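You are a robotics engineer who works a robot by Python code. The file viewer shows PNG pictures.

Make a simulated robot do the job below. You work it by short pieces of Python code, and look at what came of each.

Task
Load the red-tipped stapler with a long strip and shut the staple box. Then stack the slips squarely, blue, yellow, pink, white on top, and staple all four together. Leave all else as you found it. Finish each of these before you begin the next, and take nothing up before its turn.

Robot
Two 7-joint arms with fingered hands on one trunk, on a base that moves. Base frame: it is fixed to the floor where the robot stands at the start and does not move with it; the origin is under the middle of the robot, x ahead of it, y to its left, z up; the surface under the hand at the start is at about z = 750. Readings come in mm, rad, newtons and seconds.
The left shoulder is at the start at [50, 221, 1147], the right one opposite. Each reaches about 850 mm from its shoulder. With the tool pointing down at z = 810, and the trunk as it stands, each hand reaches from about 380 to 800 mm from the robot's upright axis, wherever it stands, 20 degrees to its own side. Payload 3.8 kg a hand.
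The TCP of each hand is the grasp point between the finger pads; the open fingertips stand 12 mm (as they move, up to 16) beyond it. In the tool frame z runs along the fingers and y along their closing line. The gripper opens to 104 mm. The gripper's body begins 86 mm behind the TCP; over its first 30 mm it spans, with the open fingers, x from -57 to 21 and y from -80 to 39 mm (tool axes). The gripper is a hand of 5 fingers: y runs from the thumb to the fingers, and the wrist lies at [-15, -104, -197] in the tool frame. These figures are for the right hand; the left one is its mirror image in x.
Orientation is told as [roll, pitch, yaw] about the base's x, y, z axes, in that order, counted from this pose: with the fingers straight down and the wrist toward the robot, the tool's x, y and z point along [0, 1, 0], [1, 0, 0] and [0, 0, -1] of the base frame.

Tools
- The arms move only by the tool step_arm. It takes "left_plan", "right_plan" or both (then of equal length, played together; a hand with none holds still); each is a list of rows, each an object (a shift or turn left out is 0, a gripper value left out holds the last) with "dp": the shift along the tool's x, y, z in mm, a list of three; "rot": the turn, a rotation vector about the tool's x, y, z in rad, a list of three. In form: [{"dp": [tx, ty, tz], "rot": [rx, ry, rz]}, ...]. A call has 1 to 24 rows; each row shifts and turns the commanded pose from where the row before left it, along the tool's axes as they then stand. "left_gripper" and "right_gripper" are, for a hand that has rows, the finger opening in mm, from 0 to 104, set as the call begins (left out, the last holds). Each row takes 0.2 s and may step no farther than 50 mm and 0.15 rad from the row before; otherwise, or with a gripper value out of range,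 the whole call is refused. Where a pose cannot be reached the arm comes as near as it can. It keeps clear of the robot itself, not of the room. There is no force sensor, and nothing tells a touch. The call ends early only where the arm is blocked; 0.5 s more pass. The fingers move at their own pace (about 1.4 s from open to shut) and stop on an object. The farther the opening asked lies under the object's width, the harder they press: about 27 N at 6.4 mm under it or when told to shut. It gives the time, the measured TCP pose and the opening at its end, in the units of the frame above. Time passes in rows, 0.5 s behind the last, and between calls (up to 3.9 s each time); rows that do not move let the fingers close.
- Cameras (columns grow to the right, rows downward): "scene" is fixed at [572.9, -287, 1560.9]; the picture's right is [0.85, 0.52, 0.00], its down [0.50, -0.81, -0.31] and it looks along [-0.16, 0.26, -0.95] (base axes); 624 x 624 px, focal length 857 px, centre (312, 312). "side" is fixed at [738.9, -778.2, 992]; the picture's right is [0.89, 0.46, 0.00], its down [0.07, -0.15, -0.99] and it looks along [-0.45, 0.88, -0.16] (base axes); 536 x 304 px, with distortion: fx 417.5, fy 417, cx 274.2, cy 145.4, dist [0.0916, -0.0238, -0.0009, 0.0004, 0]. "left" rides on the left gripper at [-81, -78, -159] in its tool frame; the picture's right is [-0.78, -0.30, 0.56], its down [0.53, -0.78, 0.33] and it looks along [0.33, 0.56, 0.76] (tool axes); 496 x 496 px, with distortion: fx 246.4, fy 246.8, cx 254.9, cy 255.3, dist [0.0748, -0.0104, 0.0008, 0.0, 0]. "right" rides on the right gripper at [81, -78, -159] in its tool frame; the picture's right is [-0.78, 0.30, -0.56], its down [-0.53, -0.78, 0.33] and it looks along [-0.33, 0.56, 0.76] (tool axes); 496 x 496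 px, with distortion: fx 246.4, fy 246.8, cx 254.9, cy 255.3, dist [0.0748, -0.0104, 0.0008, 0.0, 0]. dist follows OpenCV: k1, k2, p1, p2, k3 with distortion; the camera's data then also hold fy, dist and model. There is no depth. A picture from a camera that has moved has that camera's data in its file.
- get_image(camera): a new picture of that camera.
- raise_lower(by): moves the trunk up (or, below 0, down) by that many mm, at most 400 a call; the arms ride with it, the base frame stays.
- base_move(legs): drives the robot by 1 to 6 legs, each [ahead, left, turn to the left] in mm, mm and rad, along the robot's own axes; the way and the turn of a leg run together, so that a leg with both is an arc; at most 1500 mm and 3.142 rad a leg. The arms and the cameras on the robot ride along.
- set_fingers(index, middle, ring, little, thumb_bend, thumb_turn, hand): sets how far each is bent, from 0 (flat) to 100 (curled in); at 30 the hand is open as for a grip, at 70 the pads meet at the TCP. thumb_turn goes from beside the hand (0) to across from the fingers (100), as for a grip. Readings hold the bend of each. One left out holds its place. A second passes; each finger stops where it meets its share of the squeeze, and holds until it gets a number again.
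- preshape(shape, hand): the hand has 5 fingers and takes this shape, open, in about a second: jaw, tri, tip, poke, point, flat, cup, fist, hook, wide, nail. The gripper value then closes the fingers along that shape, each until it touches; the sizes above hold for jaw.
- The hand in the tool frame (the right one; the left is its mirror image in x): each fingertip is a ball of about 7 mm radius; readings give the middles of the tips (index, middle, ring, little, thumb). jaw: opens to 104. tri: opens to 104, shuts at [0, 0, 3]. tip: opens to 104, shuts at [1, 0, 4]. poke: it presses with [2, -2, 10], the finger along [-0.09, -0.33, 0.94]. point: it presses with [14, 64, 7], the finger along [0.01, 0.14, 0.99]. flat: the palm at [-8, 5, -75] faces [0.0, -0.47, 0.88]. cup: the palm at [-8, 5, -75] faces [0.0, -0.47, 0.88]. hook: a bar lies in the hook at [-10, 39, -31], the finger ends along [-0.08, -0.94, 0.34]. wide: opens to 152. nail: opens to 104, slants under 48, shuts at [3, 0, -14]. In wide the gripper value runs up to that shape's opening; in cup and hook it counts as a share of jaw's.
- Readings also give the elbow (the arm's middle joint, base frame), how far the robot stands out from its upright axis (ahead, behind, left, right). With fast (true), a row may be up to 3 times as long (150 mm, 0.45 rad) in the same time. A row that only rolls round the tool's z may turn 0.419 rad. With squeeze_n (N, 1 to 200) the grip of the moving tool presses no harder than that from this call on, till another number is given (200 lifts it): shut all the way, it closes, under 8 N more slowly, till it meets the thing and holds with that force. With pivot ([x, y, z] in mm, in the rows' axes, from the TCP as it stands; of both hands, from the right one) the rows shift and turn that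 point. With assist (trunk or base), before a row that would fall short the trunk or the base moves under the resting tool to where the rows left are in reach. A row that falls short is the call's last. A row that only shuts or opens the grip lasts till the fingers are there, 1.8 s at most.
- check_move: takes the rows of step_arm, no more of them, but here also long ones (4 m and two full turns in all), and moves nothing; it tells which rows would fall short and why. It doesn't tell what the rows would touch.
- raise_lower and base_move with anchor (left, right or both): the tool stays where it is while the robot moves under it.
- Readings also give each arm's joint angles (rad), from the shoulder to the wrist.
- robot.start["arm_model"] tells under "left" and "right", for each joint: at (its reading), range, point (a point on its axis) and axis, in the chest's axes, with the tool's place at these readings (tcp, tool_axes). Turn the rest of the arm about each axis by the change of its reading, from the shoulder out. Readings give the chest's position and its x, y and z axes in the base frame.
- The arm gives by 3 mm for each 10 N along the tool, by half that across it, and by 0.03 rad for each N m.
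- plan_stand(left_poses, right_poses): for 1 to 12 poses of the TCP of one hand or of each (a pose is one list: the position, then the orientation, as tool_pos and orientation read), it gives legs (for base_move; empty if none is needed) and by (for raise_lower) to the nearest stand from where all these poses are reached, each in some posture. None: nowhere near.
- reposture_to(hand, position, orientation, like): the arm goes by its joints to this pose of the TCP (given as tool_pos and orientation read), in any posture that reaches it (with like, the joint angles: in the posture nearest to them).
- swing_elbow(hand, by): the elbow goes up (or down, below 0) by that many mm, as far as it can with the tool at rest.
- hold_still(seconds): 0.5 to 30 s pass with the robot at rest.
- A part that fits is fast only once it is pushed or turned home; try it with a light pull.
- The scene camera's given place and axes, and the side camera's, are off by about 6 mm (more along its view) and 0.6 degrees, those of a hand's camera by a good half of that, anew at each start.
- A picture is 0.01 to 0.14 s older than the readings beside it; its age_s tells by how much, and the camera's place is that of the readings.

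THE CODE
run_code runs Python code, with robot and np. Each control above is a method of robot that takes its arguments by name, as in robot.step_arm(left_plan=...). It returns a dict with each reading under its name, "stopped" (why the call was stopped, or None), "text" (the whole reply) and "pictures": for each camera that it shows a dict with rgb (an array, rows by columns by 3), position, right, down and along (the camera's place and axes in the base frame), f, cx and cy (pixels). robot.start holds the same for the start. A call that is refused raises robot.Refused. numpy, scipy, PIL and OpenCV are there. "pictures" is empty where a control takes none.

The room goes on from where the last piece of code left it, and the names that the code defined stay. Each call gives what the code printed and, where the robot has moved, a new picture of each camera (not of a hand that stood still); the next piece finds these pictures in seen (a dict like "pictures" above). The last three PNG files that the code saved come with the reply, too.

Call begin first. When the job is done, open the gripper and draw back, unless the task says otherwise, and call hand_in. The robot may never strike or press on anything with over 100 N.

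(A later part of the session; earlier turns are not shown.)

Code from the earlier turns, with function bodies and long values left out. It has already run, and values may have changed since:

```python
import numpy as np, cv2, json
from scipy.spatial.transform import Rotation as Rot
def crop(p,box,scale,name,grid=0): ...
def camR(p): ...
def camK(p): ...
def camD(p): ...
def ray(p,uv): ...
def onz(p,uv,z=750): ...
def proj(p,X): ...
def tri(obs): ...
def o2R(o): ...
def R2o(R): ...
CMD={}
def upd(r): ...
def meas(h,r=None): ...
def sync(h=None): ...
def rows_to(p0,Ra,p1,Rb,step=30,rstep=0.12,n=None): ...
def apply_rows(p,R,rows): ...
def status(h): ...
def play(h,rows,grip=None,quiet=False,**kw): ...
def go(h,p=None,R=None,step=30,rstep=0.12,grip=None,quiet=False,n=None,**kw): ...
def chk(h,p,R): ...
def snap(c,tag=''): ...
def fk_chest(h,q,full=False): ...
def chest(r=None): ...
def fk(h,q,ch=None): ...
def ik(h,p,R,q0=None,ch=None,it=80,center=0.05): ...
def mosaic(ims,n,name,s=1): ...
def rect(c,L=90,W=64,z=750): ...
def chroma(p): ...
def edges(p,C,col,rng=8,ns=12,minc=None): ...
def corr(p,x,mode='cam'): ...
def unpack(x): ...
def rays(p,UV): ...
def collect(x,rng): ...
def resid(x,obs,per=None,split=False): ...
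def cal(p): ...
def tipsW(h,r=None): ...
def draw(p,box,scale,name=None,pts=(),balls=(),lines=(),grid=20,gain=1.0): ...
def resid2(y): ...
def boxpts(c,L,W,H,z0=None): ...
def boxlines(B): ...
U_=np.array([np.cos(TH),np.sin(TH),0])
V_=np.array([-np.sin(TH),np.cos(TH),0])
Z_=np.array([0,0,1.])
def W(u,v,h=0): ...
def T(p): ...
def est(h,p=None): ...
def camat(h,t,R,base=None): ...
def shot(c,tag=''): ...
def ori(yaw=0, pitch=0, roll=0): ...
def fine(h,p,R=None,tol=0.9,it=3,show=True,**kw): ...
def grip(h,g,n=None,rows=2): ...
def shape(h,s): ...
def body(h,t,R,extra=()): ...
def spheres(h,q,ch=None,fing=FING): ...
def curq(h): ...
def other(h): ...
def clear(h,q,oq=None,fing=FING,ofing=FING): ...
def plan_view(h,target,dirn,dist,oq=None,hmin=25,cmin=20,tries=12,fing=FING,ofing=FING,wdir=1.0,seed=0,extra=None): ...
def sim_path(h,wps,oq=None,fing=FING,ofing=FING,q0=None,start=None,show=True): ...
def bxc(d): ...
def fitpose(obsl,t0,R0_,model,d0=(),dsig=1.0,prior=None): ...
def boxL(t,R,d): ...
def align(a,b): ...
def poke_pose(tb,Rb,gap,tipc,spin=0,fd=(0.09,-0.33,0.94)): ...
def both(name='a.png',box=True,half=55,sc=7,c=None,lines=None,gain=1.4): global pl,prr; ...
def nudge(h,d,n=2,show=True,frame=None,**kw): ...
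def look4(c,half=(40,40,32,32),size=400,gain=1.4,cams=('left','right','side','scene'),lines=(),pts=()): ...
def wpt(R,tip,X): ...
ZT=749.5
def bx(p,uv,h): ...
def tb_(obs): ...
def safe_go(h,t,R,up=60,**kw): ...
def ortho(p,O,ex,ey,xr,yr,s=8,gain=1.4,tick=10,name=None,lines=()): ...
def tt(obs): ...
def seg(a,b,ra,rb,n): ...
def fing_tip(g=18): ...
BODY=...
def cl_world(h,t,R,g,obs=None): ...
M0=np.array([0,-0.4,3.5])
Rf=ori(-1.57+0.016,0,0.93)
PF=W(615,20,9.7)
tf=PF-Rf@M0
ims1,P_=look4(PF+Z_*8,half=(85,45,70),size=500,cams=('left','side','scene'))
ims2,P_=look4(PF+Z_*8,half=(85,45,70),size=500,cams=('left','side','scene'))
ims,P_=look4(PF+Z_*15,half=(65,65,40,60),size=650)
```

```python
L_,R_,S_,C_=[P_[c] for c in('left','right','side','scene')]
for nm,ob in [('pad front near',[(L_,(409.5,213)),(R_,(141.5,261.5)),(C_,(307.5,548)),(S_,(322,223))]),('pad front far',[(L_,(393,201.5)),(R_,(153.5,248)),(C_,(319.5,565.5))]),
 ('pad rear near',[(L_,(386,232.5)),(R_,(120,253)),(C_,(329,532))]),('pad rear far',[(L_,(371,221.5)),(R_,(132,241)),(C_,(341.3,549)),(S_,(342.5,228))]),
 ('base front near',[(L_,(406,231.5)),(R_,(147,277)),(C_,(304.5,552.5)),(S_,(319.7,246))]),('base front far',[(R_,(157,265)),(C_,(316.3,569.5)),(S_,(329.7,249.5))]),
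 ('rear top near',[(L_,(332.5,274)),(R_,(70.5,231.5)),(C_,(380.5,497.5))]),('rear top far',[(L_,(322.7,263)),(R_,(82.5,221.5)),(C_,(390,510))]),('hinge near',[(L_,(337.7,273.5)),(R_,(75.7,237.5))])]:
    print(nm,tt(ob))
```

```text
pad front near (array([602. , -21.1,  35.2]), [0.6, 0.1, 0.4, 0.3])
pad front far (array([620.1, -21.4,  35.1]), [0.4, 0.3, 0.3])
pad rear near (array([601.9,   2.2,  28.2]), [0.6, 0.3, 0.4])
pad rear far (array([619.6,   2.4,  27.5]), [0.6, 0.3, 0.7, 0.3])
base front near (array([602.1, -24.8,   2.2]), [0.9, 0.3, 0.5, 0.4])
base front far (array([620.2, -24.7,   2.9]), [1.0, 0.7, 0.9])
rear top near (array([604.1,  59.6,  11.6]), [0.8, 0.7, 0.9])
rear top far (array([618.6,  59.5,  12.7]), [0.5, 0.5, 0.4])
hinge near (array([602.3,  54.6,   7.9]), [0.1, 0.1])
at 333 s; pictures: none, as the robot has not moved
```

```python
SO=W(611.2,59.6,0);ES=-V_.copy();EW=U_.copy()
def SP(s,t,w=0): return SO+ES*s+Z_*t+EW*w
def SI(X): d=np.array(X)-SO;return np.array([d@ES,d@Z_,d@EW]).T.round(1)
def hh(tl,Rl,gl,tr,Rr,gr):
    c,r=body('left',tl,Rl,fing_tip(gl));c2,r2=body('right',tr,Rr,fing_tip(gr))
    D=np.linalg.norm(c[:,None]-c2[None],axis=2)-r[:,None]-r2[None];i,j=np.unravel_index(D.argmin(),D.shape)
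    return round(D.min(),1),int(i-len(BODY)),int(j-len(BODY)),'h',round((c[:,2]-r-ZT).min(),1),round((c2[:,2]-r2-ZT).min(),1)
Rr=ori(0,0,0.62);tr=SP(76,10.3)-Rr@M0
Rl=ori(0,0,-0.62);tl=SP(62,26.5)-Rl@M0
print(hh(tl,Rl,18,tr,Rr,14),hh(tl,Rl,32,tr,Rr,14))
grip('right',34,200)
q,res=sim_path('right',[(tr+Z_*30-V_*30,Rr),(tr+Z_*3-V_*22,Rr),(tr,Rr)])
go('right',tr+Z_*35-V_*35,Rr,quiet=True);fine('right',tr+Z_*6-V_*25,Rr,step=10,it=2,tol=1.2)
fine('right',tr+Z_*1.0,Rr,step=6,it=2)
ims,P_=look4(SP(70,15),half=(45,50,35,50),size=450);print(SI(P_['right']['B'][[0,4]]))
grip('right',0,12,rows=5)
ims2,P_=look4(SP(70,15),half=(45,50,35,50),size=450);print(SI(P_['right']['B'][[0,4]]))
mosaic(ims+ims2,4,'a.png')
```

```text
(np.float64(3.1), 9, 7, 'h', np.float64(17.7), np.float64(1.5)) (np.float64(4.1), 9, 6, 'h', np.float64(17.9), np.float64(1.5))
right gap 34.8 tips [[1.0, 23.4, 4.3], [-8.8, -4.3, -47.4], [-25.0, -7.4, -55.3], [-35.5, -8.6, -61.2], [0.5, -25.6, 3.1]] bend [57.0, 93.0, 95.0, 96.0, 56.0, 100.0]
  leg: ikerr 0.0 0.000 margin 0.66 clear 149 h 31 [ 0.8   0.62 -1.03  1.73  0.59 -0.76  1.23]
  leg: ikerr 0.0 0.000 margin 0.82 clear 147 h 4 [ 0.74  0.56 -1.02  1.66  0.55 -0.72  1.2 ]
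  leg: ikerr 0.0 0.000 margin 0.87 clear 127 h 1 [ 0.72  0.49 -1.    1.62  0.49 -0.75  1.2 ]
right at [611.095 -42.782  19.434] err [-0.505  0.652  0.286] 0.008 k 1 gap 34.9 q [ 0.8   0.6  -1.09  1.67  0.55 -0.7   1.27]
right at [612.03  -18.038  14.178] err [0.43  0.395 0.03 ] 0.007 k 1 gap 34.9 q [ 0.8   0.52 -1.1   1.63  0.5  -0.72  1.29]
[[ 74.5  12.3  24.3]
 [ 75.4  12.  -24.8]]
right gap 6.1 tips [[1.2, 6.9, 3.9], [-7.5, -3.9, -56.2], [-25.6, -6.4, -63.3], [-35.9, -7.2, -69.0], [-0.3, -13.9, 2.7]] bend [68.0, 99.0, 100.0, 100.0, 65.0, 100.0]
[[ 74.7  11.6   7.8]
 [ 76.6  11.7 -13. ]]
at 341 s; pictures: scene, right, side, a.png
```

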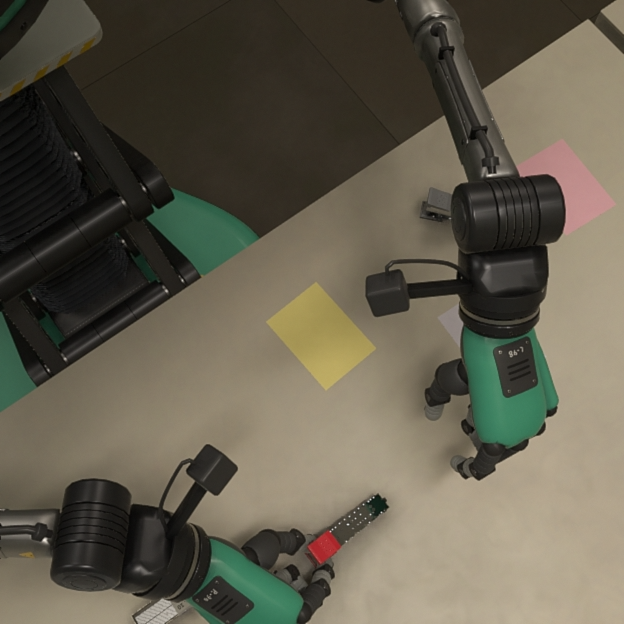

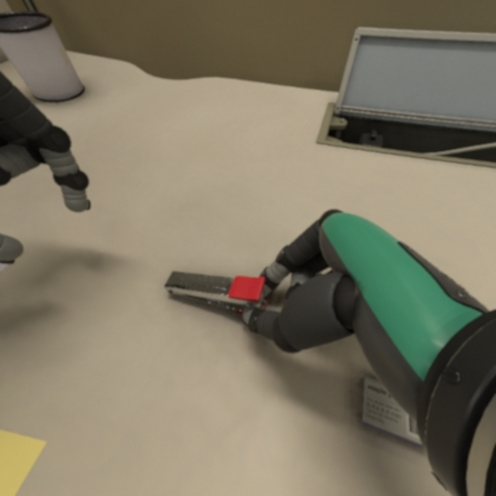

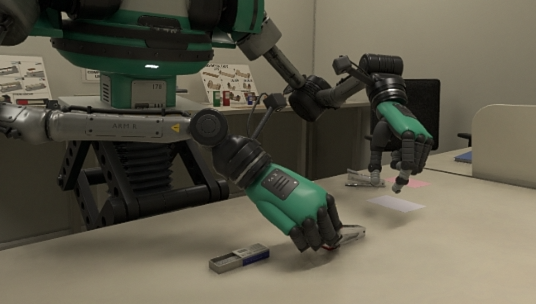

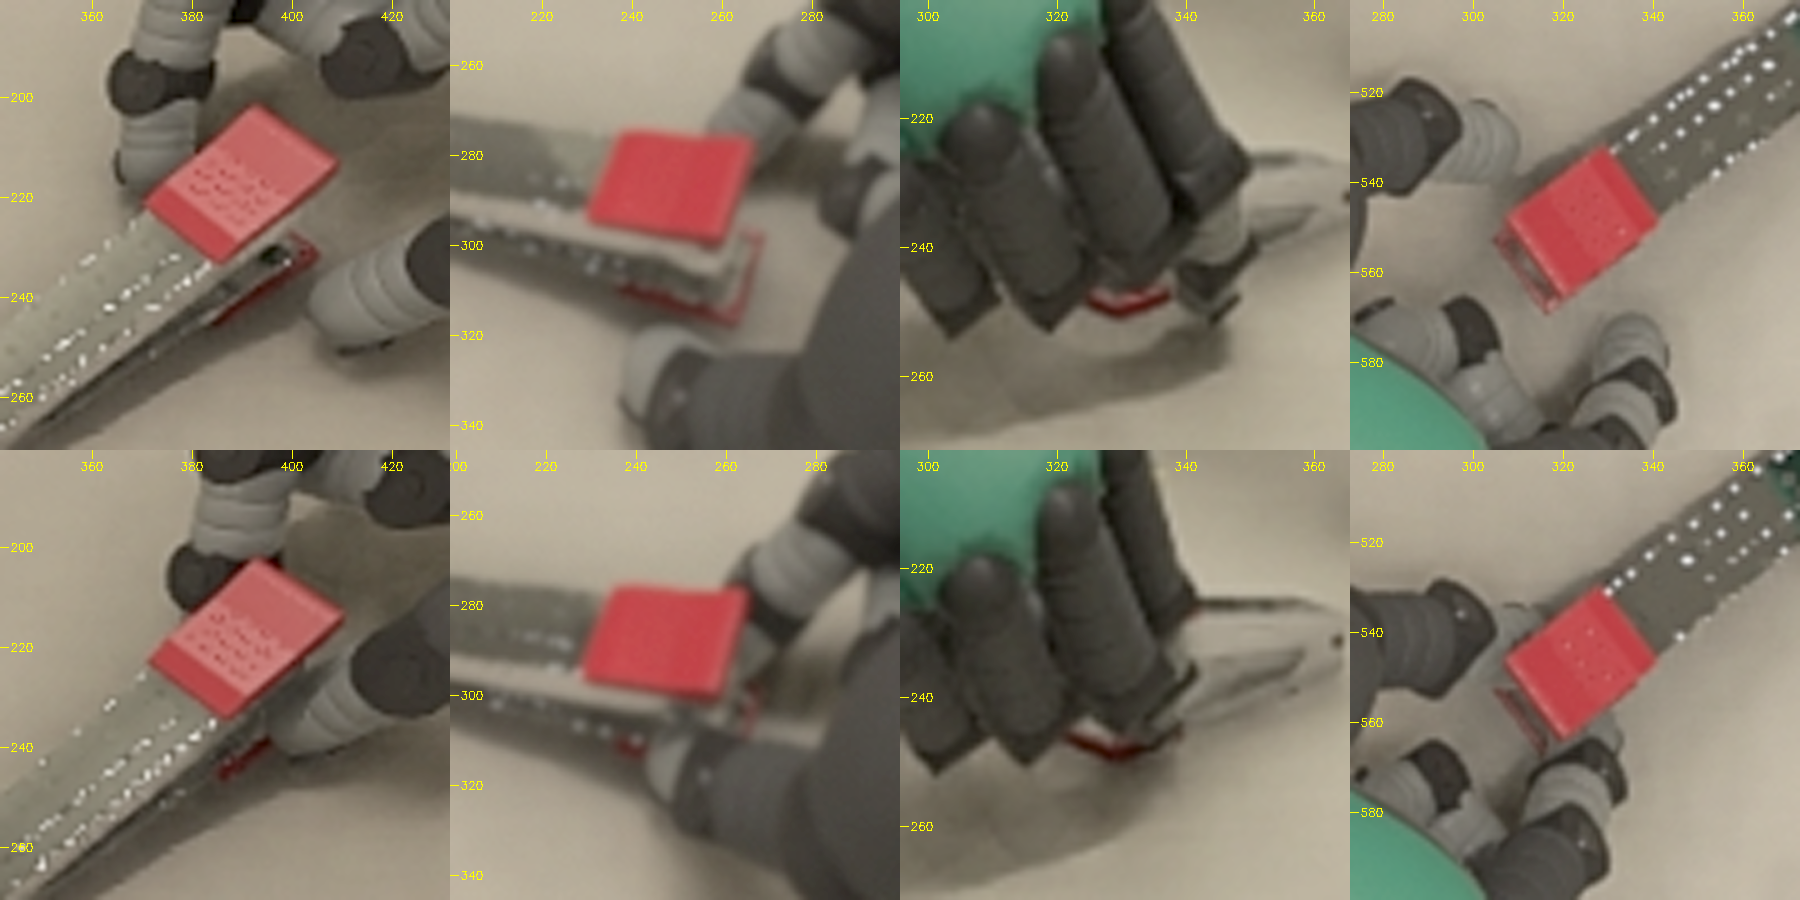

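```python
nudge('right',-Z_*2,n=3)
ims,P_=look4(SP(45,15),half=(60,65,35,60),size=650);mosaic(ims,2,'a.png');print(SI(P_['right']['B'][[0,4]]))
def redquad(p,c,half=30,thr=60):
    im=p['rgb'].astype(int);uv=proj(p,c).round().astype(int)
    x0,y0=max(uv[0]-half,0),max(uv[1]-half,0);s=cv2.resize(p['rgb'][y0:uv[1]+half,x0:uv[0]+half],None,fx=4,fy=4,interpolation=cv2.INTER_CUBIC).astype(int)
    m=((s[...,0]-s[...,1])>thr).astype(np.uint8);n,lab,st,cen=cv2.connectedComponentsWithStats(m)
    k=1+st[1:,4].argmax();return (cen[k]+.5)/4-.5+[x0,y0]
X,e=tri([(P_[c],redquad(P_[c],SP(69,32))) for c in('left','right','scene')]);print(SI(X),e)
X,e=tri([(p,redquad(p,SP(69,32))) for p in(L_,R_,C_)]);print('before',SI(X),e)
```

```text
cmd [ 0.  0. -2.] est [-1.   0.6 -0.9] fk [-0.2 -0.2 -1.2] q [ 0.798  0.524 -1.098  1.625  0.497 -0.719  1.286] chest [55.4, -76.6, 1154.4]
[[ 74.1  10.7   6.8]
 [ 76.   10.9 -14. ]]
[68.7 30.9 -2.5] [0.6, 0.5, 0.6]
before [69.6 30.5 -0.3] [0.6, 0.5, 0.7]
at 342 s; pictures: scene, side, a.png
```

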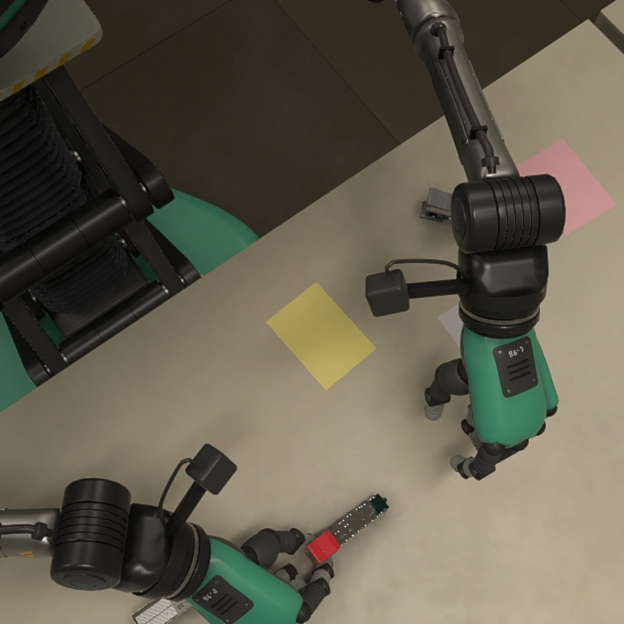

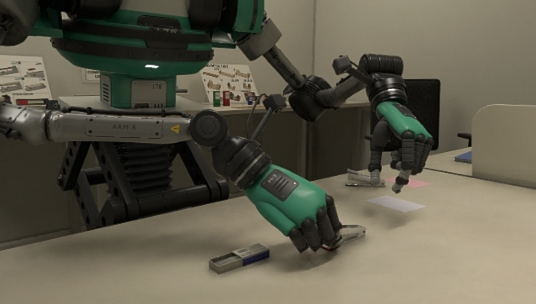

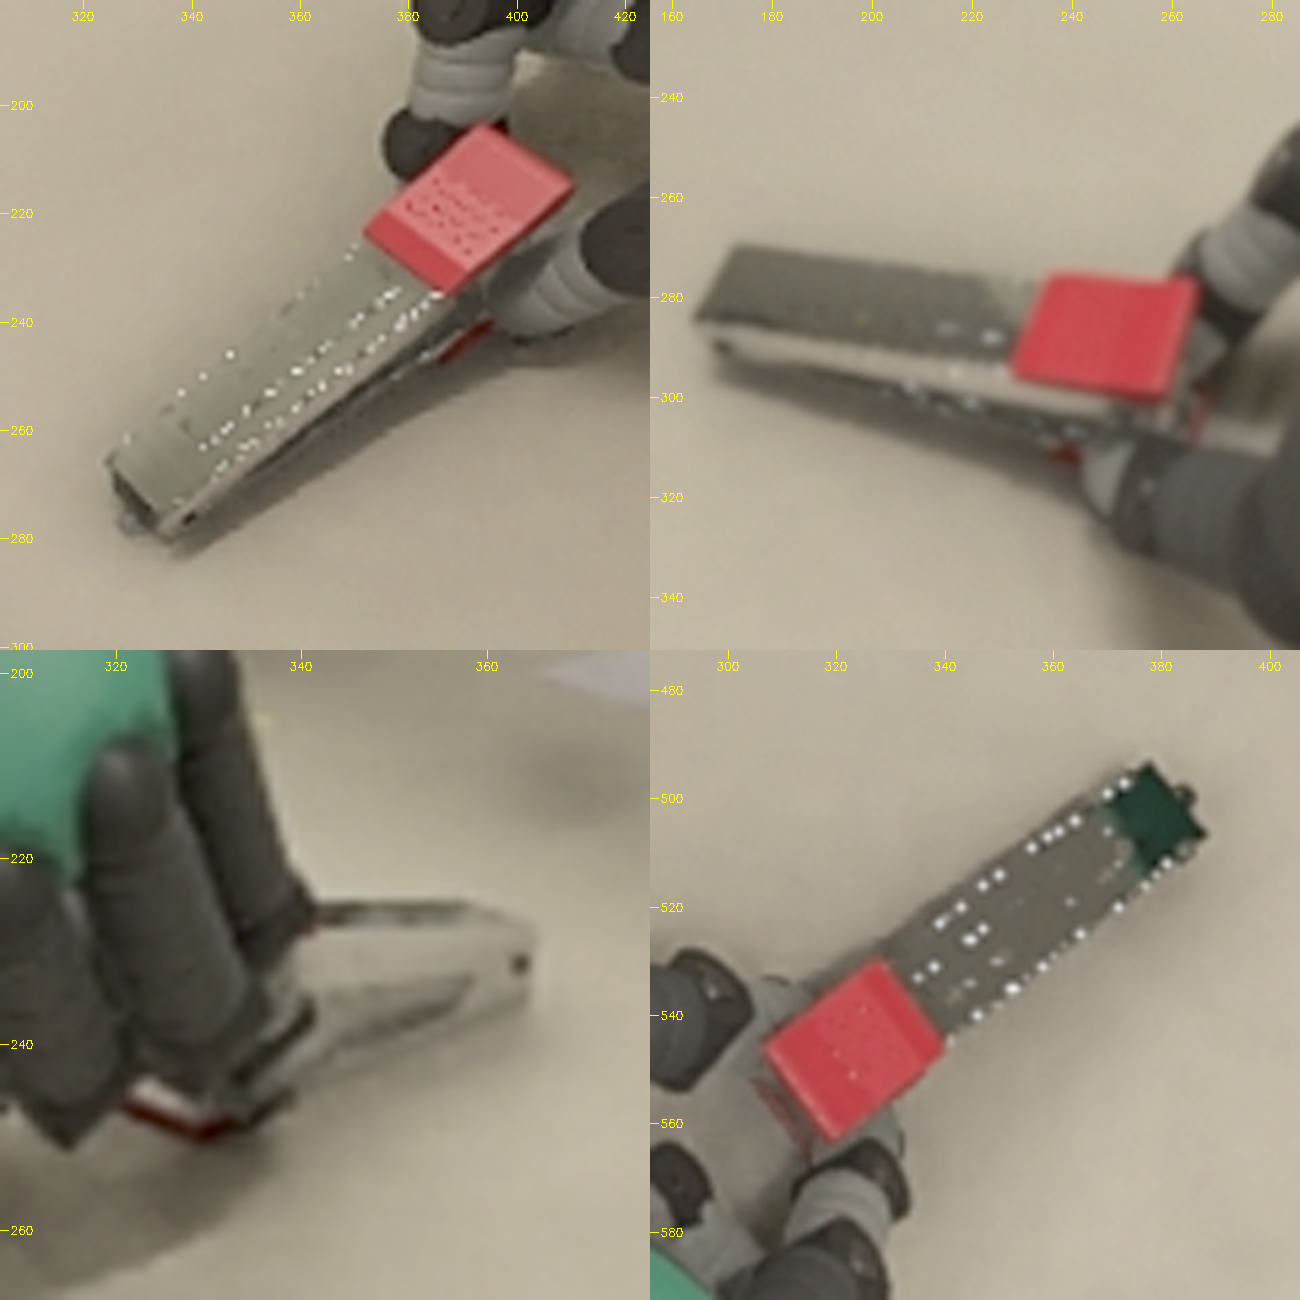

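```python
syaw=0.022
SO=W(607.5,60.5,0);ES=-V_*np.cos(syaw)+U_*np.sin(syaw);EW=np.cross(Z_,ES)
print(EW@U_)
Rl=ori(syaw,0,-0.62);tl=SP(62,26.5)-Rl@M0
grip('left',30,200)
go('left',SP(30,70)-Rl@M0,Rl,quiet=True);fine('left',SP(52,42)-Rl@M0,Rl,step=10,it=2,tol=1.2)
fine('left',tl,Rl,step=5,it=2)
ims,P_=look4(SP(62,22),half=(45,50,35,50),size=450);print(SI(P_['left']['B'][[0,4]]))
grip('left',0,16,rows=5)
ims2,P_=look4(SP(62,22),half=(45,50,35,50),size=450);print(SI(P_['left']['B'][[0,4]]),SI(P_['right']['B'][[0,4]]))
mosaic(ims+ims2,4,'a.png')
```

```text
0.9997580097605092
left gap 28.9 tips [[0.0, 22.2, 3.8], [8.5, -4.2, -47.0], [24.9, -7.0, -55.1], [36.1, -8.8, -61.4], [0.0, -22.1, 3.6]] bend [58.0, 93.0, 95.0, 96.0, 59.0, 100.0]
left at [609.315  10.668  43.884] err [ 0.316  0.113 -0.964] 0.006 k 2 gap 29.9 q [ 0.37  0.38 -0.41  1.79  0.59 -0.98  0.68]
left at [609.085  -0.272  29.086] err [-0.134 -0.829 -0.262] 0.006 k 0 gap 29.9 q [ 0.36  0.35 -0.43  1.75  0.56 -0.95  0.68]
[[ 62.9  26.   22.5]
 [ 62.5  26.4 -22.7]]
left gap 12.8 tips [[-0.9, 11.5, 4.3], [8.6, -2.7, -56.2], [25.2, -6.3, -63.9], [35.7, -7.1, -69.4], [-0.2, -13.9, 1.9]] bend [65.0, 99.0, 100.0, 100.0, 65.0, 100.0]
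[[ 65.   25.6  12.3]
 [ 63.2  27.1 -13.1]] [[ 76.4   9.8   8.7]
 [ 76.9  10.6 -11.1]]
at 350 s; pictures: scene, left, side, a.png
```

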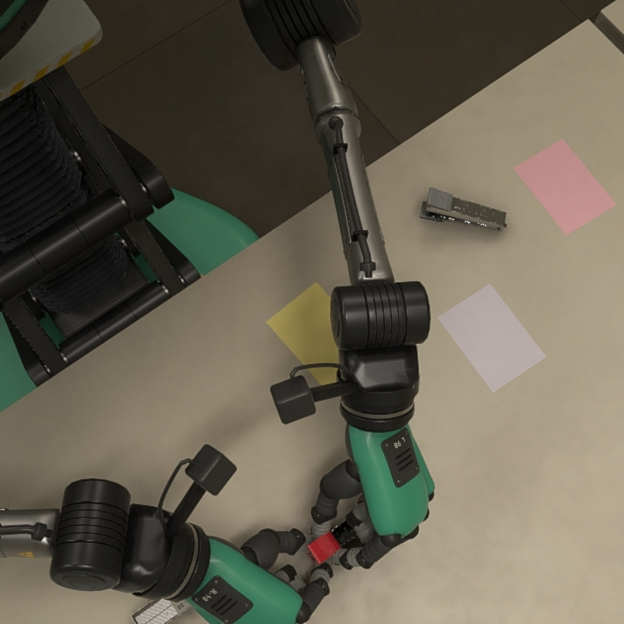

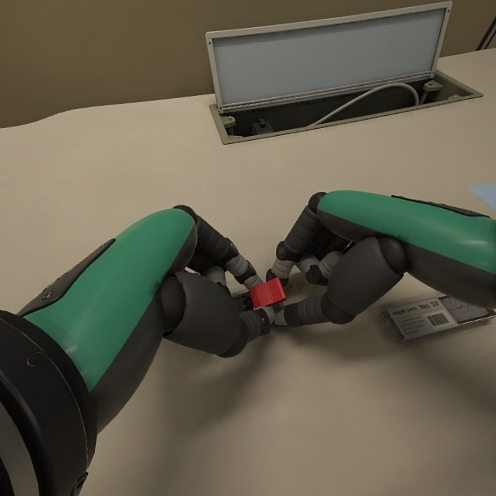

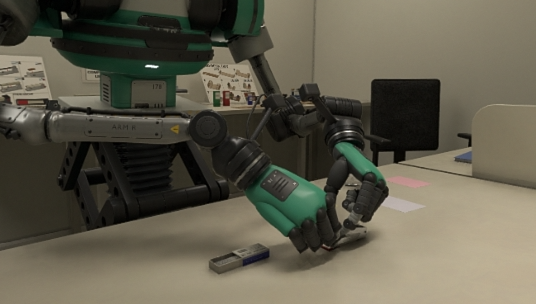

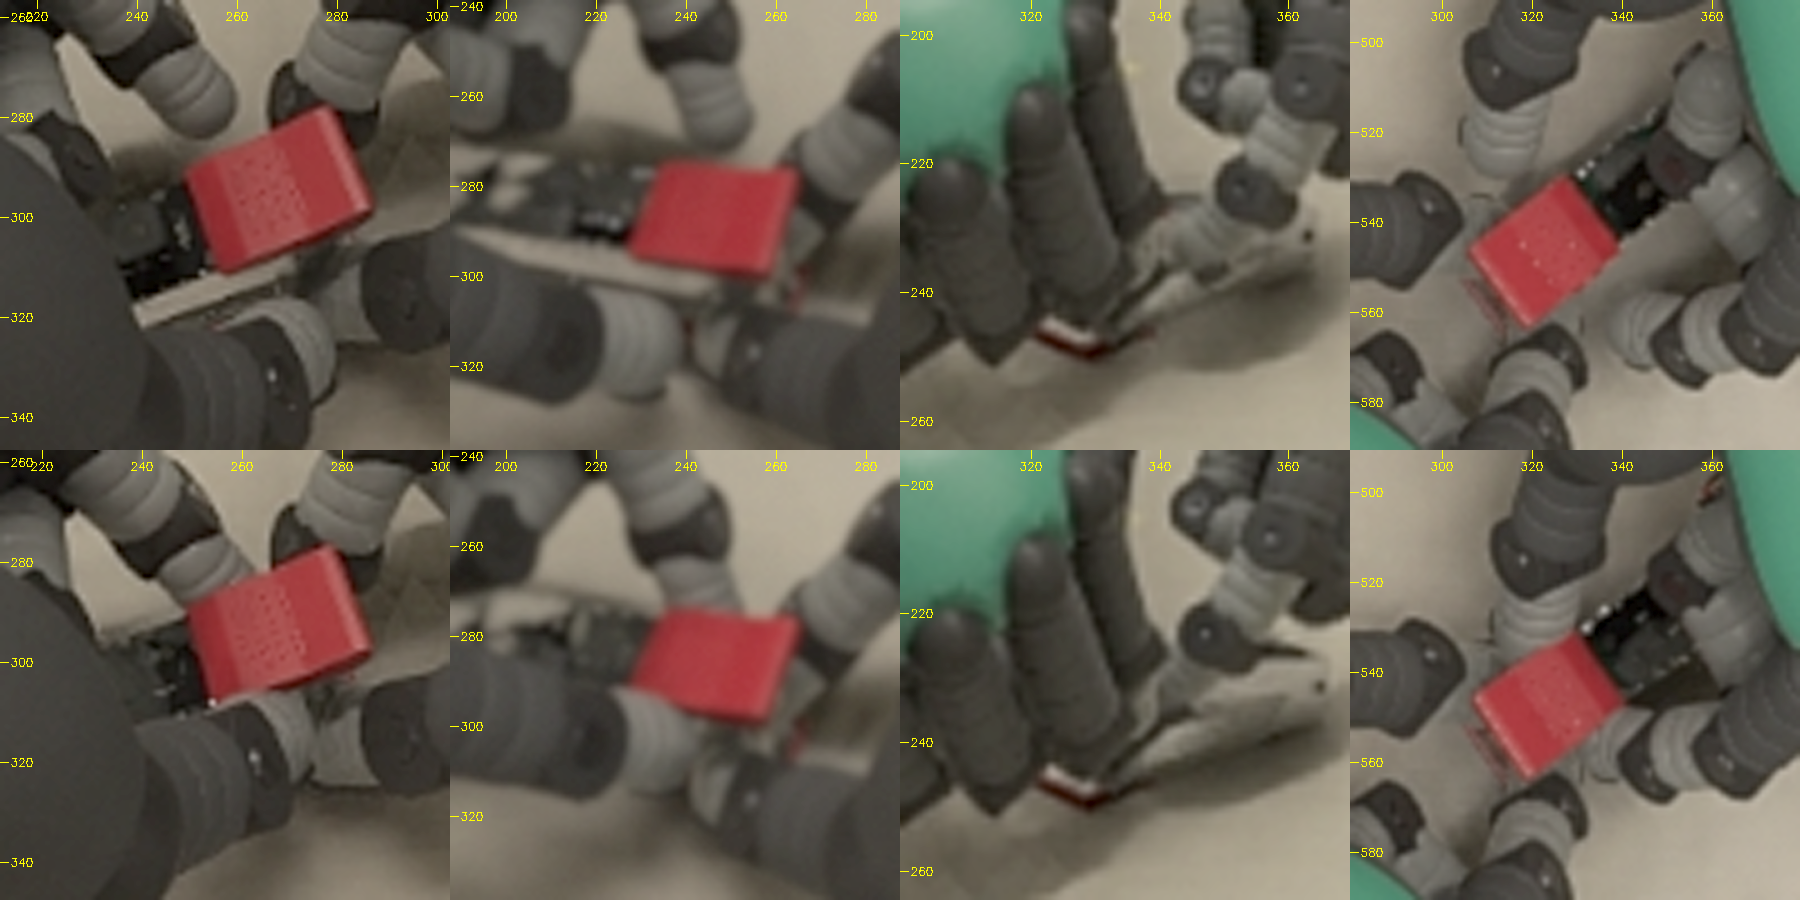

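```python
HG=np.array([4.8,8.3]);PP=np.array([64.0,26.4])-HG;ARC={'a':0.0}
def arcpt(a):
    c,s=np.cos(a),np.sin(a);v=np.array([c*PP[0]-s*PP[1],s*PP[0]+c*PP[1]])+HG;return SP(v[0],v[1])
def arc(h,a1,da=0.04,droll=0):
    a0=ARC['a'];n=max(1,int(np.ceil(abs(a1-a0)/da)));p,R=CMD[h];rows=[];piv=p+R@M0
    for k in range(1,n+1):
        R2=Rot.from_rotvec(EW*droll/n).as_matrix()@R;p2=piv+arcpt(a0+(a1-a0)*k/n)-arcpt(a0)-R2@M0
        rows+=rows_to(p,R,p2,R2,n=1);p,R=p2,R2
    ARC['a']=a1;r=play(h,rows,quiet=True)
    B=shot(h)['B'];print('a',a1,'want',SI(arcpt(a1)),'tips',SI(B[[0,4]]).tolist(),'gap',r[h+'_finger_gap'])
ims=[]
for a in(0.1,0.25):
    arc('left',a,0.025);i_,P_=look4(SP(50,22),half=(55,60,35,55),size=450);ims+=i_;print(SI(P_['right']['B'][[0,4]]).tolist())
mosaic(ims,4,'a.png')
```

```text
a 0.1 want [61.9 32.2 -0. ] tips [[60.5, 30.2, 12.6], [59.9, 30.5, -13.1]] gap 13.1
[[76.4, 11.0, 8.7], [76.9, 11.9, -11.1]]
a 0.25 want [57.7 40.5 -0. ] tips [[57.5, 39.4, 12.1], [56.9, 39.7, -13.6]] gap 13.1
[[76.6, 11.1, 8.3], [77.7, 11.1, -11.8]]
at 353 s; pictures: scene, left, side, a.png
```

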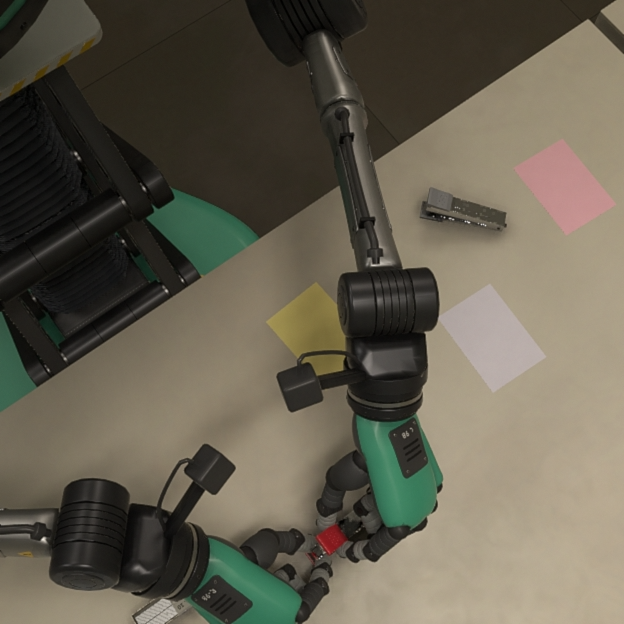

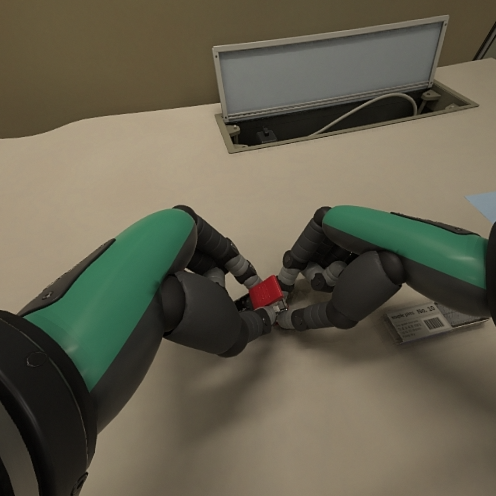

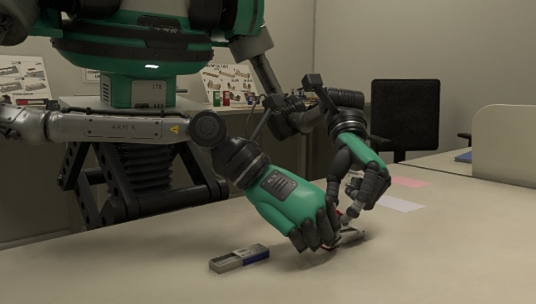

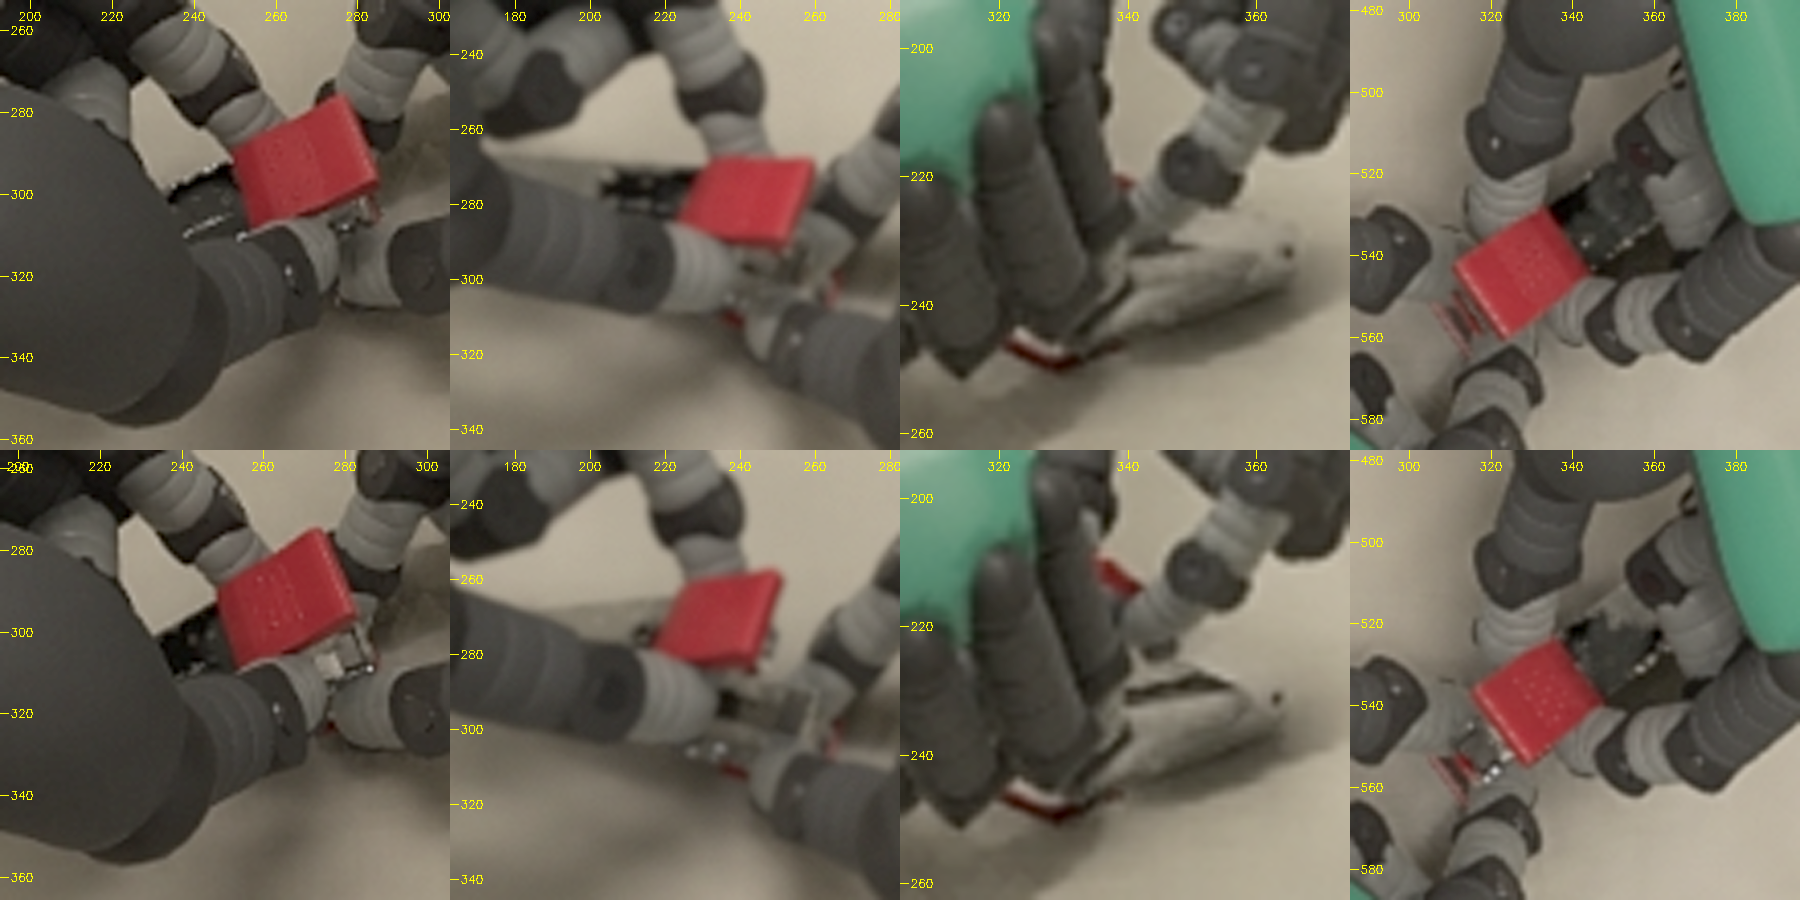

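```python
grip('left',0,8)
ims=[]
for a in(0.7,1.2,1.6):
    arc('left',a,0.05);i_,P_=look4(SP(30,30),half=(90,90,45,65),size=450);ims+=i_;print(SI(P_['right']['B'][[0,4]]).tolist())
mosaic(ims,4,'a.png')
```

```text
left gap 13.4 tips [[-0.9, 11.5, 4.3], [8.8, -2.6, -58.6], [25.2, -3.5, -65.5], [37.1, -6.2, -70.7], [-1.3, -14.1, 3.2]] bend [65.0, 100.0, 100.0, 100.0, 64.0, 100.0]
a 0.7 want [38.4 60.3 -0. ] tips [[38.5, 61.2, 13.6], [37.7, 62.7, -12.9]] gap 13.1
[[76.9, 11.2, 8.5], [78.2, 11.7, -11.5]]
a 1.2 want [ 9.4 70.   0. ] tips [[7.4, 69.8, 13.1], [6.7, 71.2, -13.4]] gap 13.0
[[76.9, 11.1, 8.5], [78.2, 11.6, -11.4]]
a 1.6 want [-15.   66.9   0. ] tips [[-13.7, 66.5, 13.6], [-14.4, 67.9, -12.9]] gap 13.0
[[76.8, 11.1, 8.6], [78.1, 11.6, -11.4]]
at 361 s; pictures: scene, left, side, a.png
```

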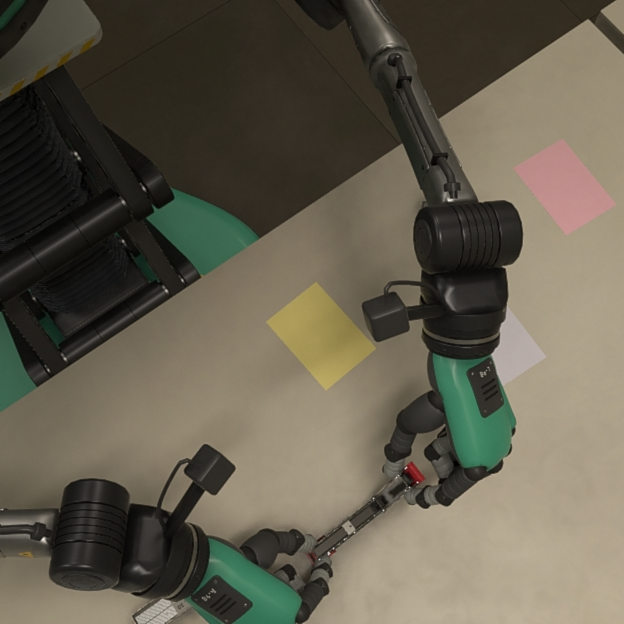

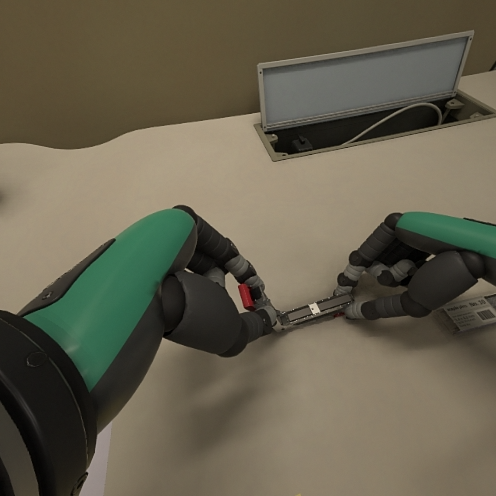

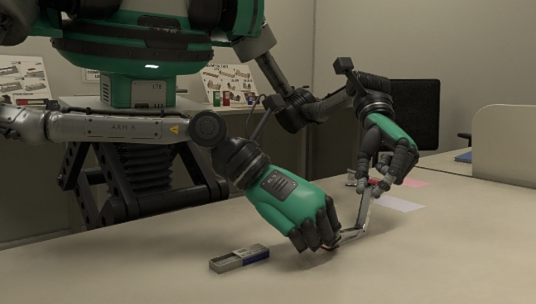

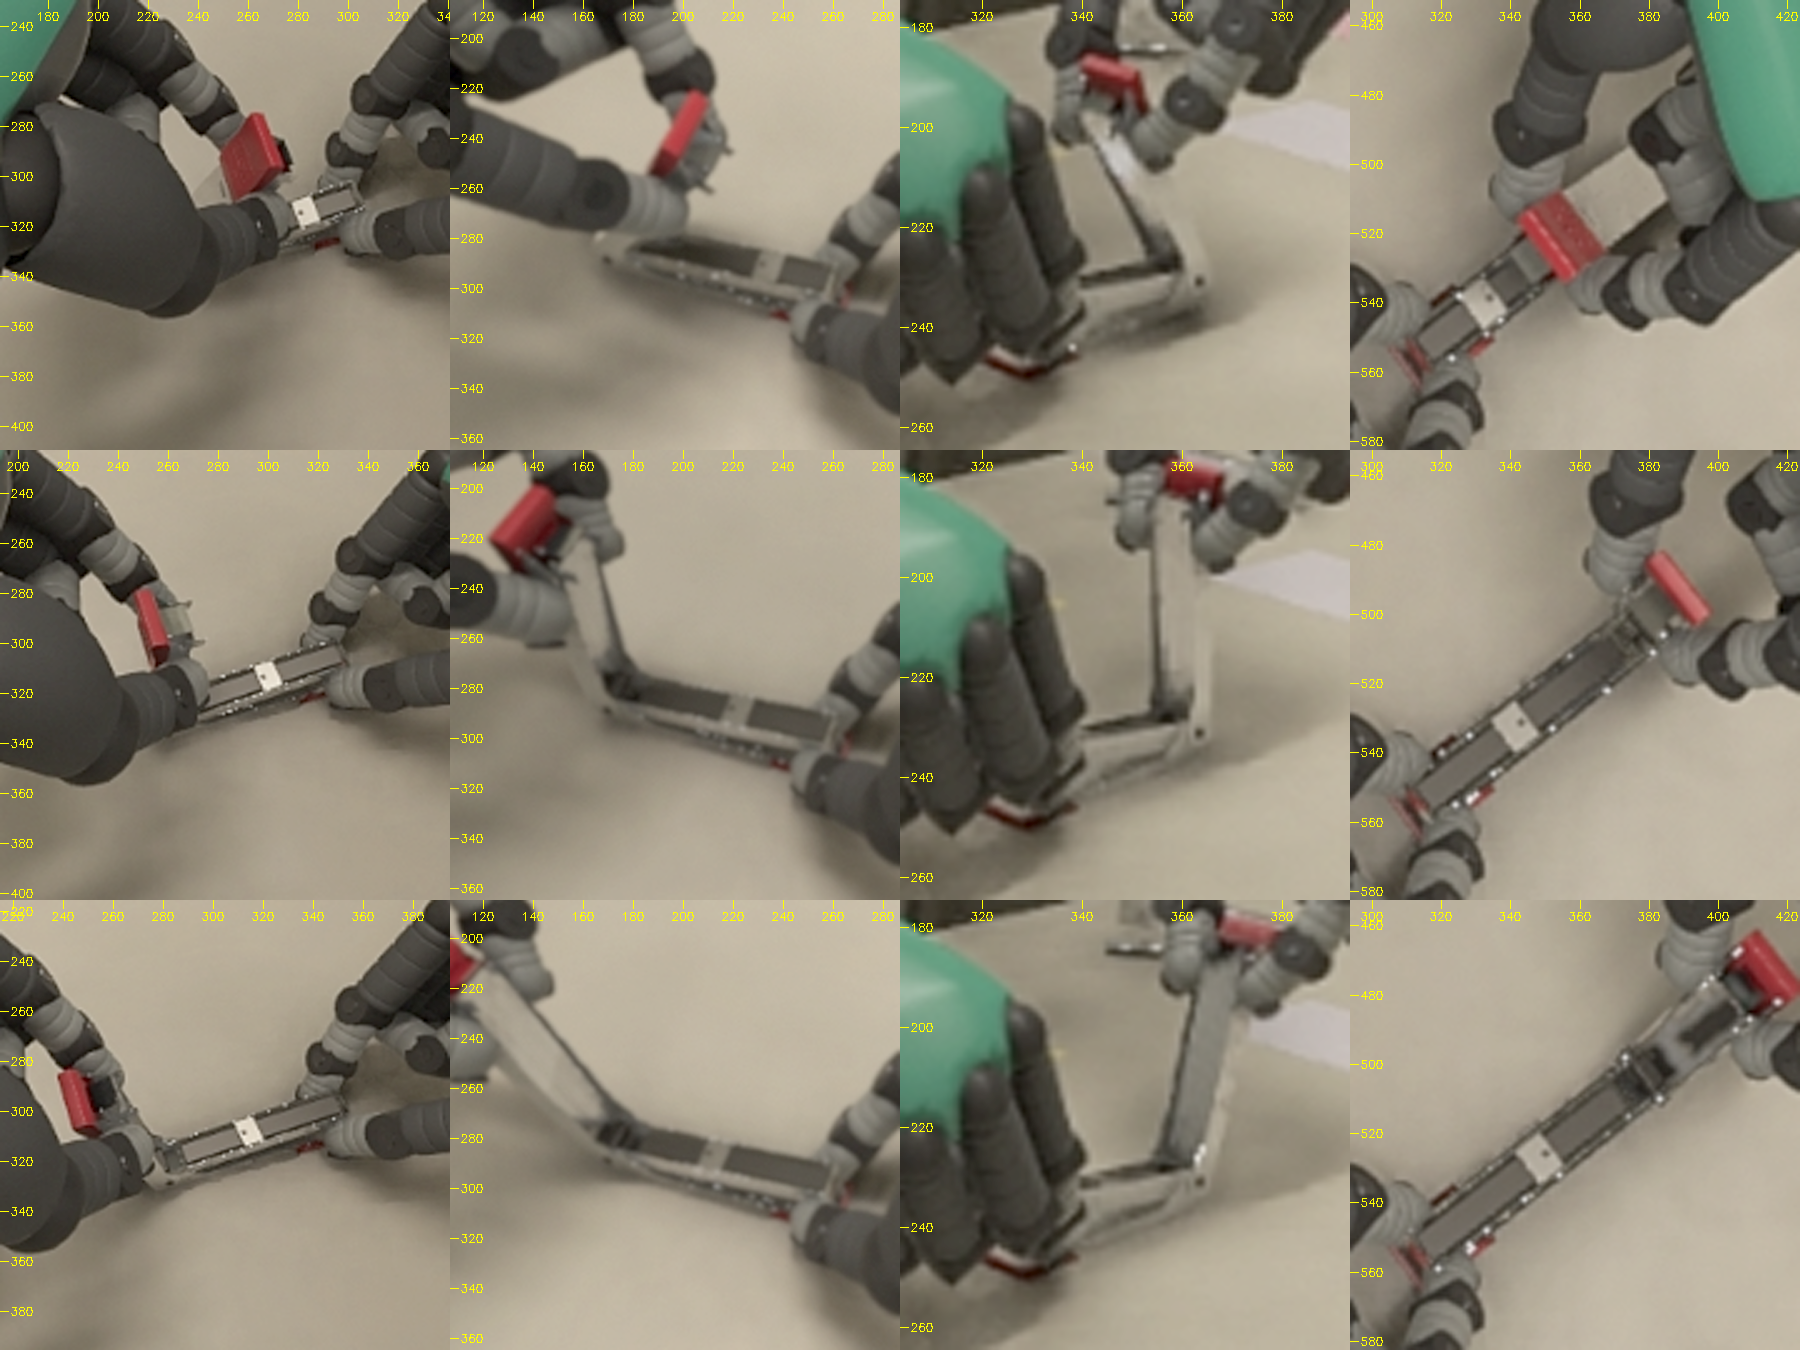

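```python
ims=[]
for a in(1.9,2.15,2.35):
    arc('left',a,0.05);i_,P_=look4(SP(15,25),half=(100,100,45,75),size=450);ims+=i_;print(SI(P_['right']['B'][[0,4]]).tolist())
mosaic(ims,4,'a.png')
```

```text
a 1.9 want [-31.5  58.5   0. ] tips [[-32.3, 58.4, 12.3], [-33.3, 59.5, -13.0]] gap 13.0
[[76.7, 11.2, 8.4], [78.0, 11.7, -11.5]]
a 2.15 want [-42.8  47.9  -0. ] tips [[-43.9, 48.2, 11.8], [-45.8, 48.6, -14.0]] gap 12.9
[[76.7, 11.3, 8.4], [78.0, 11.8, -11.5]]
a 2.35 want [-49.7  37.7  -0. ] tips [[-50.2, 37.3, 11.0], [-52.1, 37.7, -14.9]] gap 12.9
[[76.5, 11.4, 8.4], [77.9, 11.8, -11.5]]
at 365 s; pictures: scene, left, side, a.png
```

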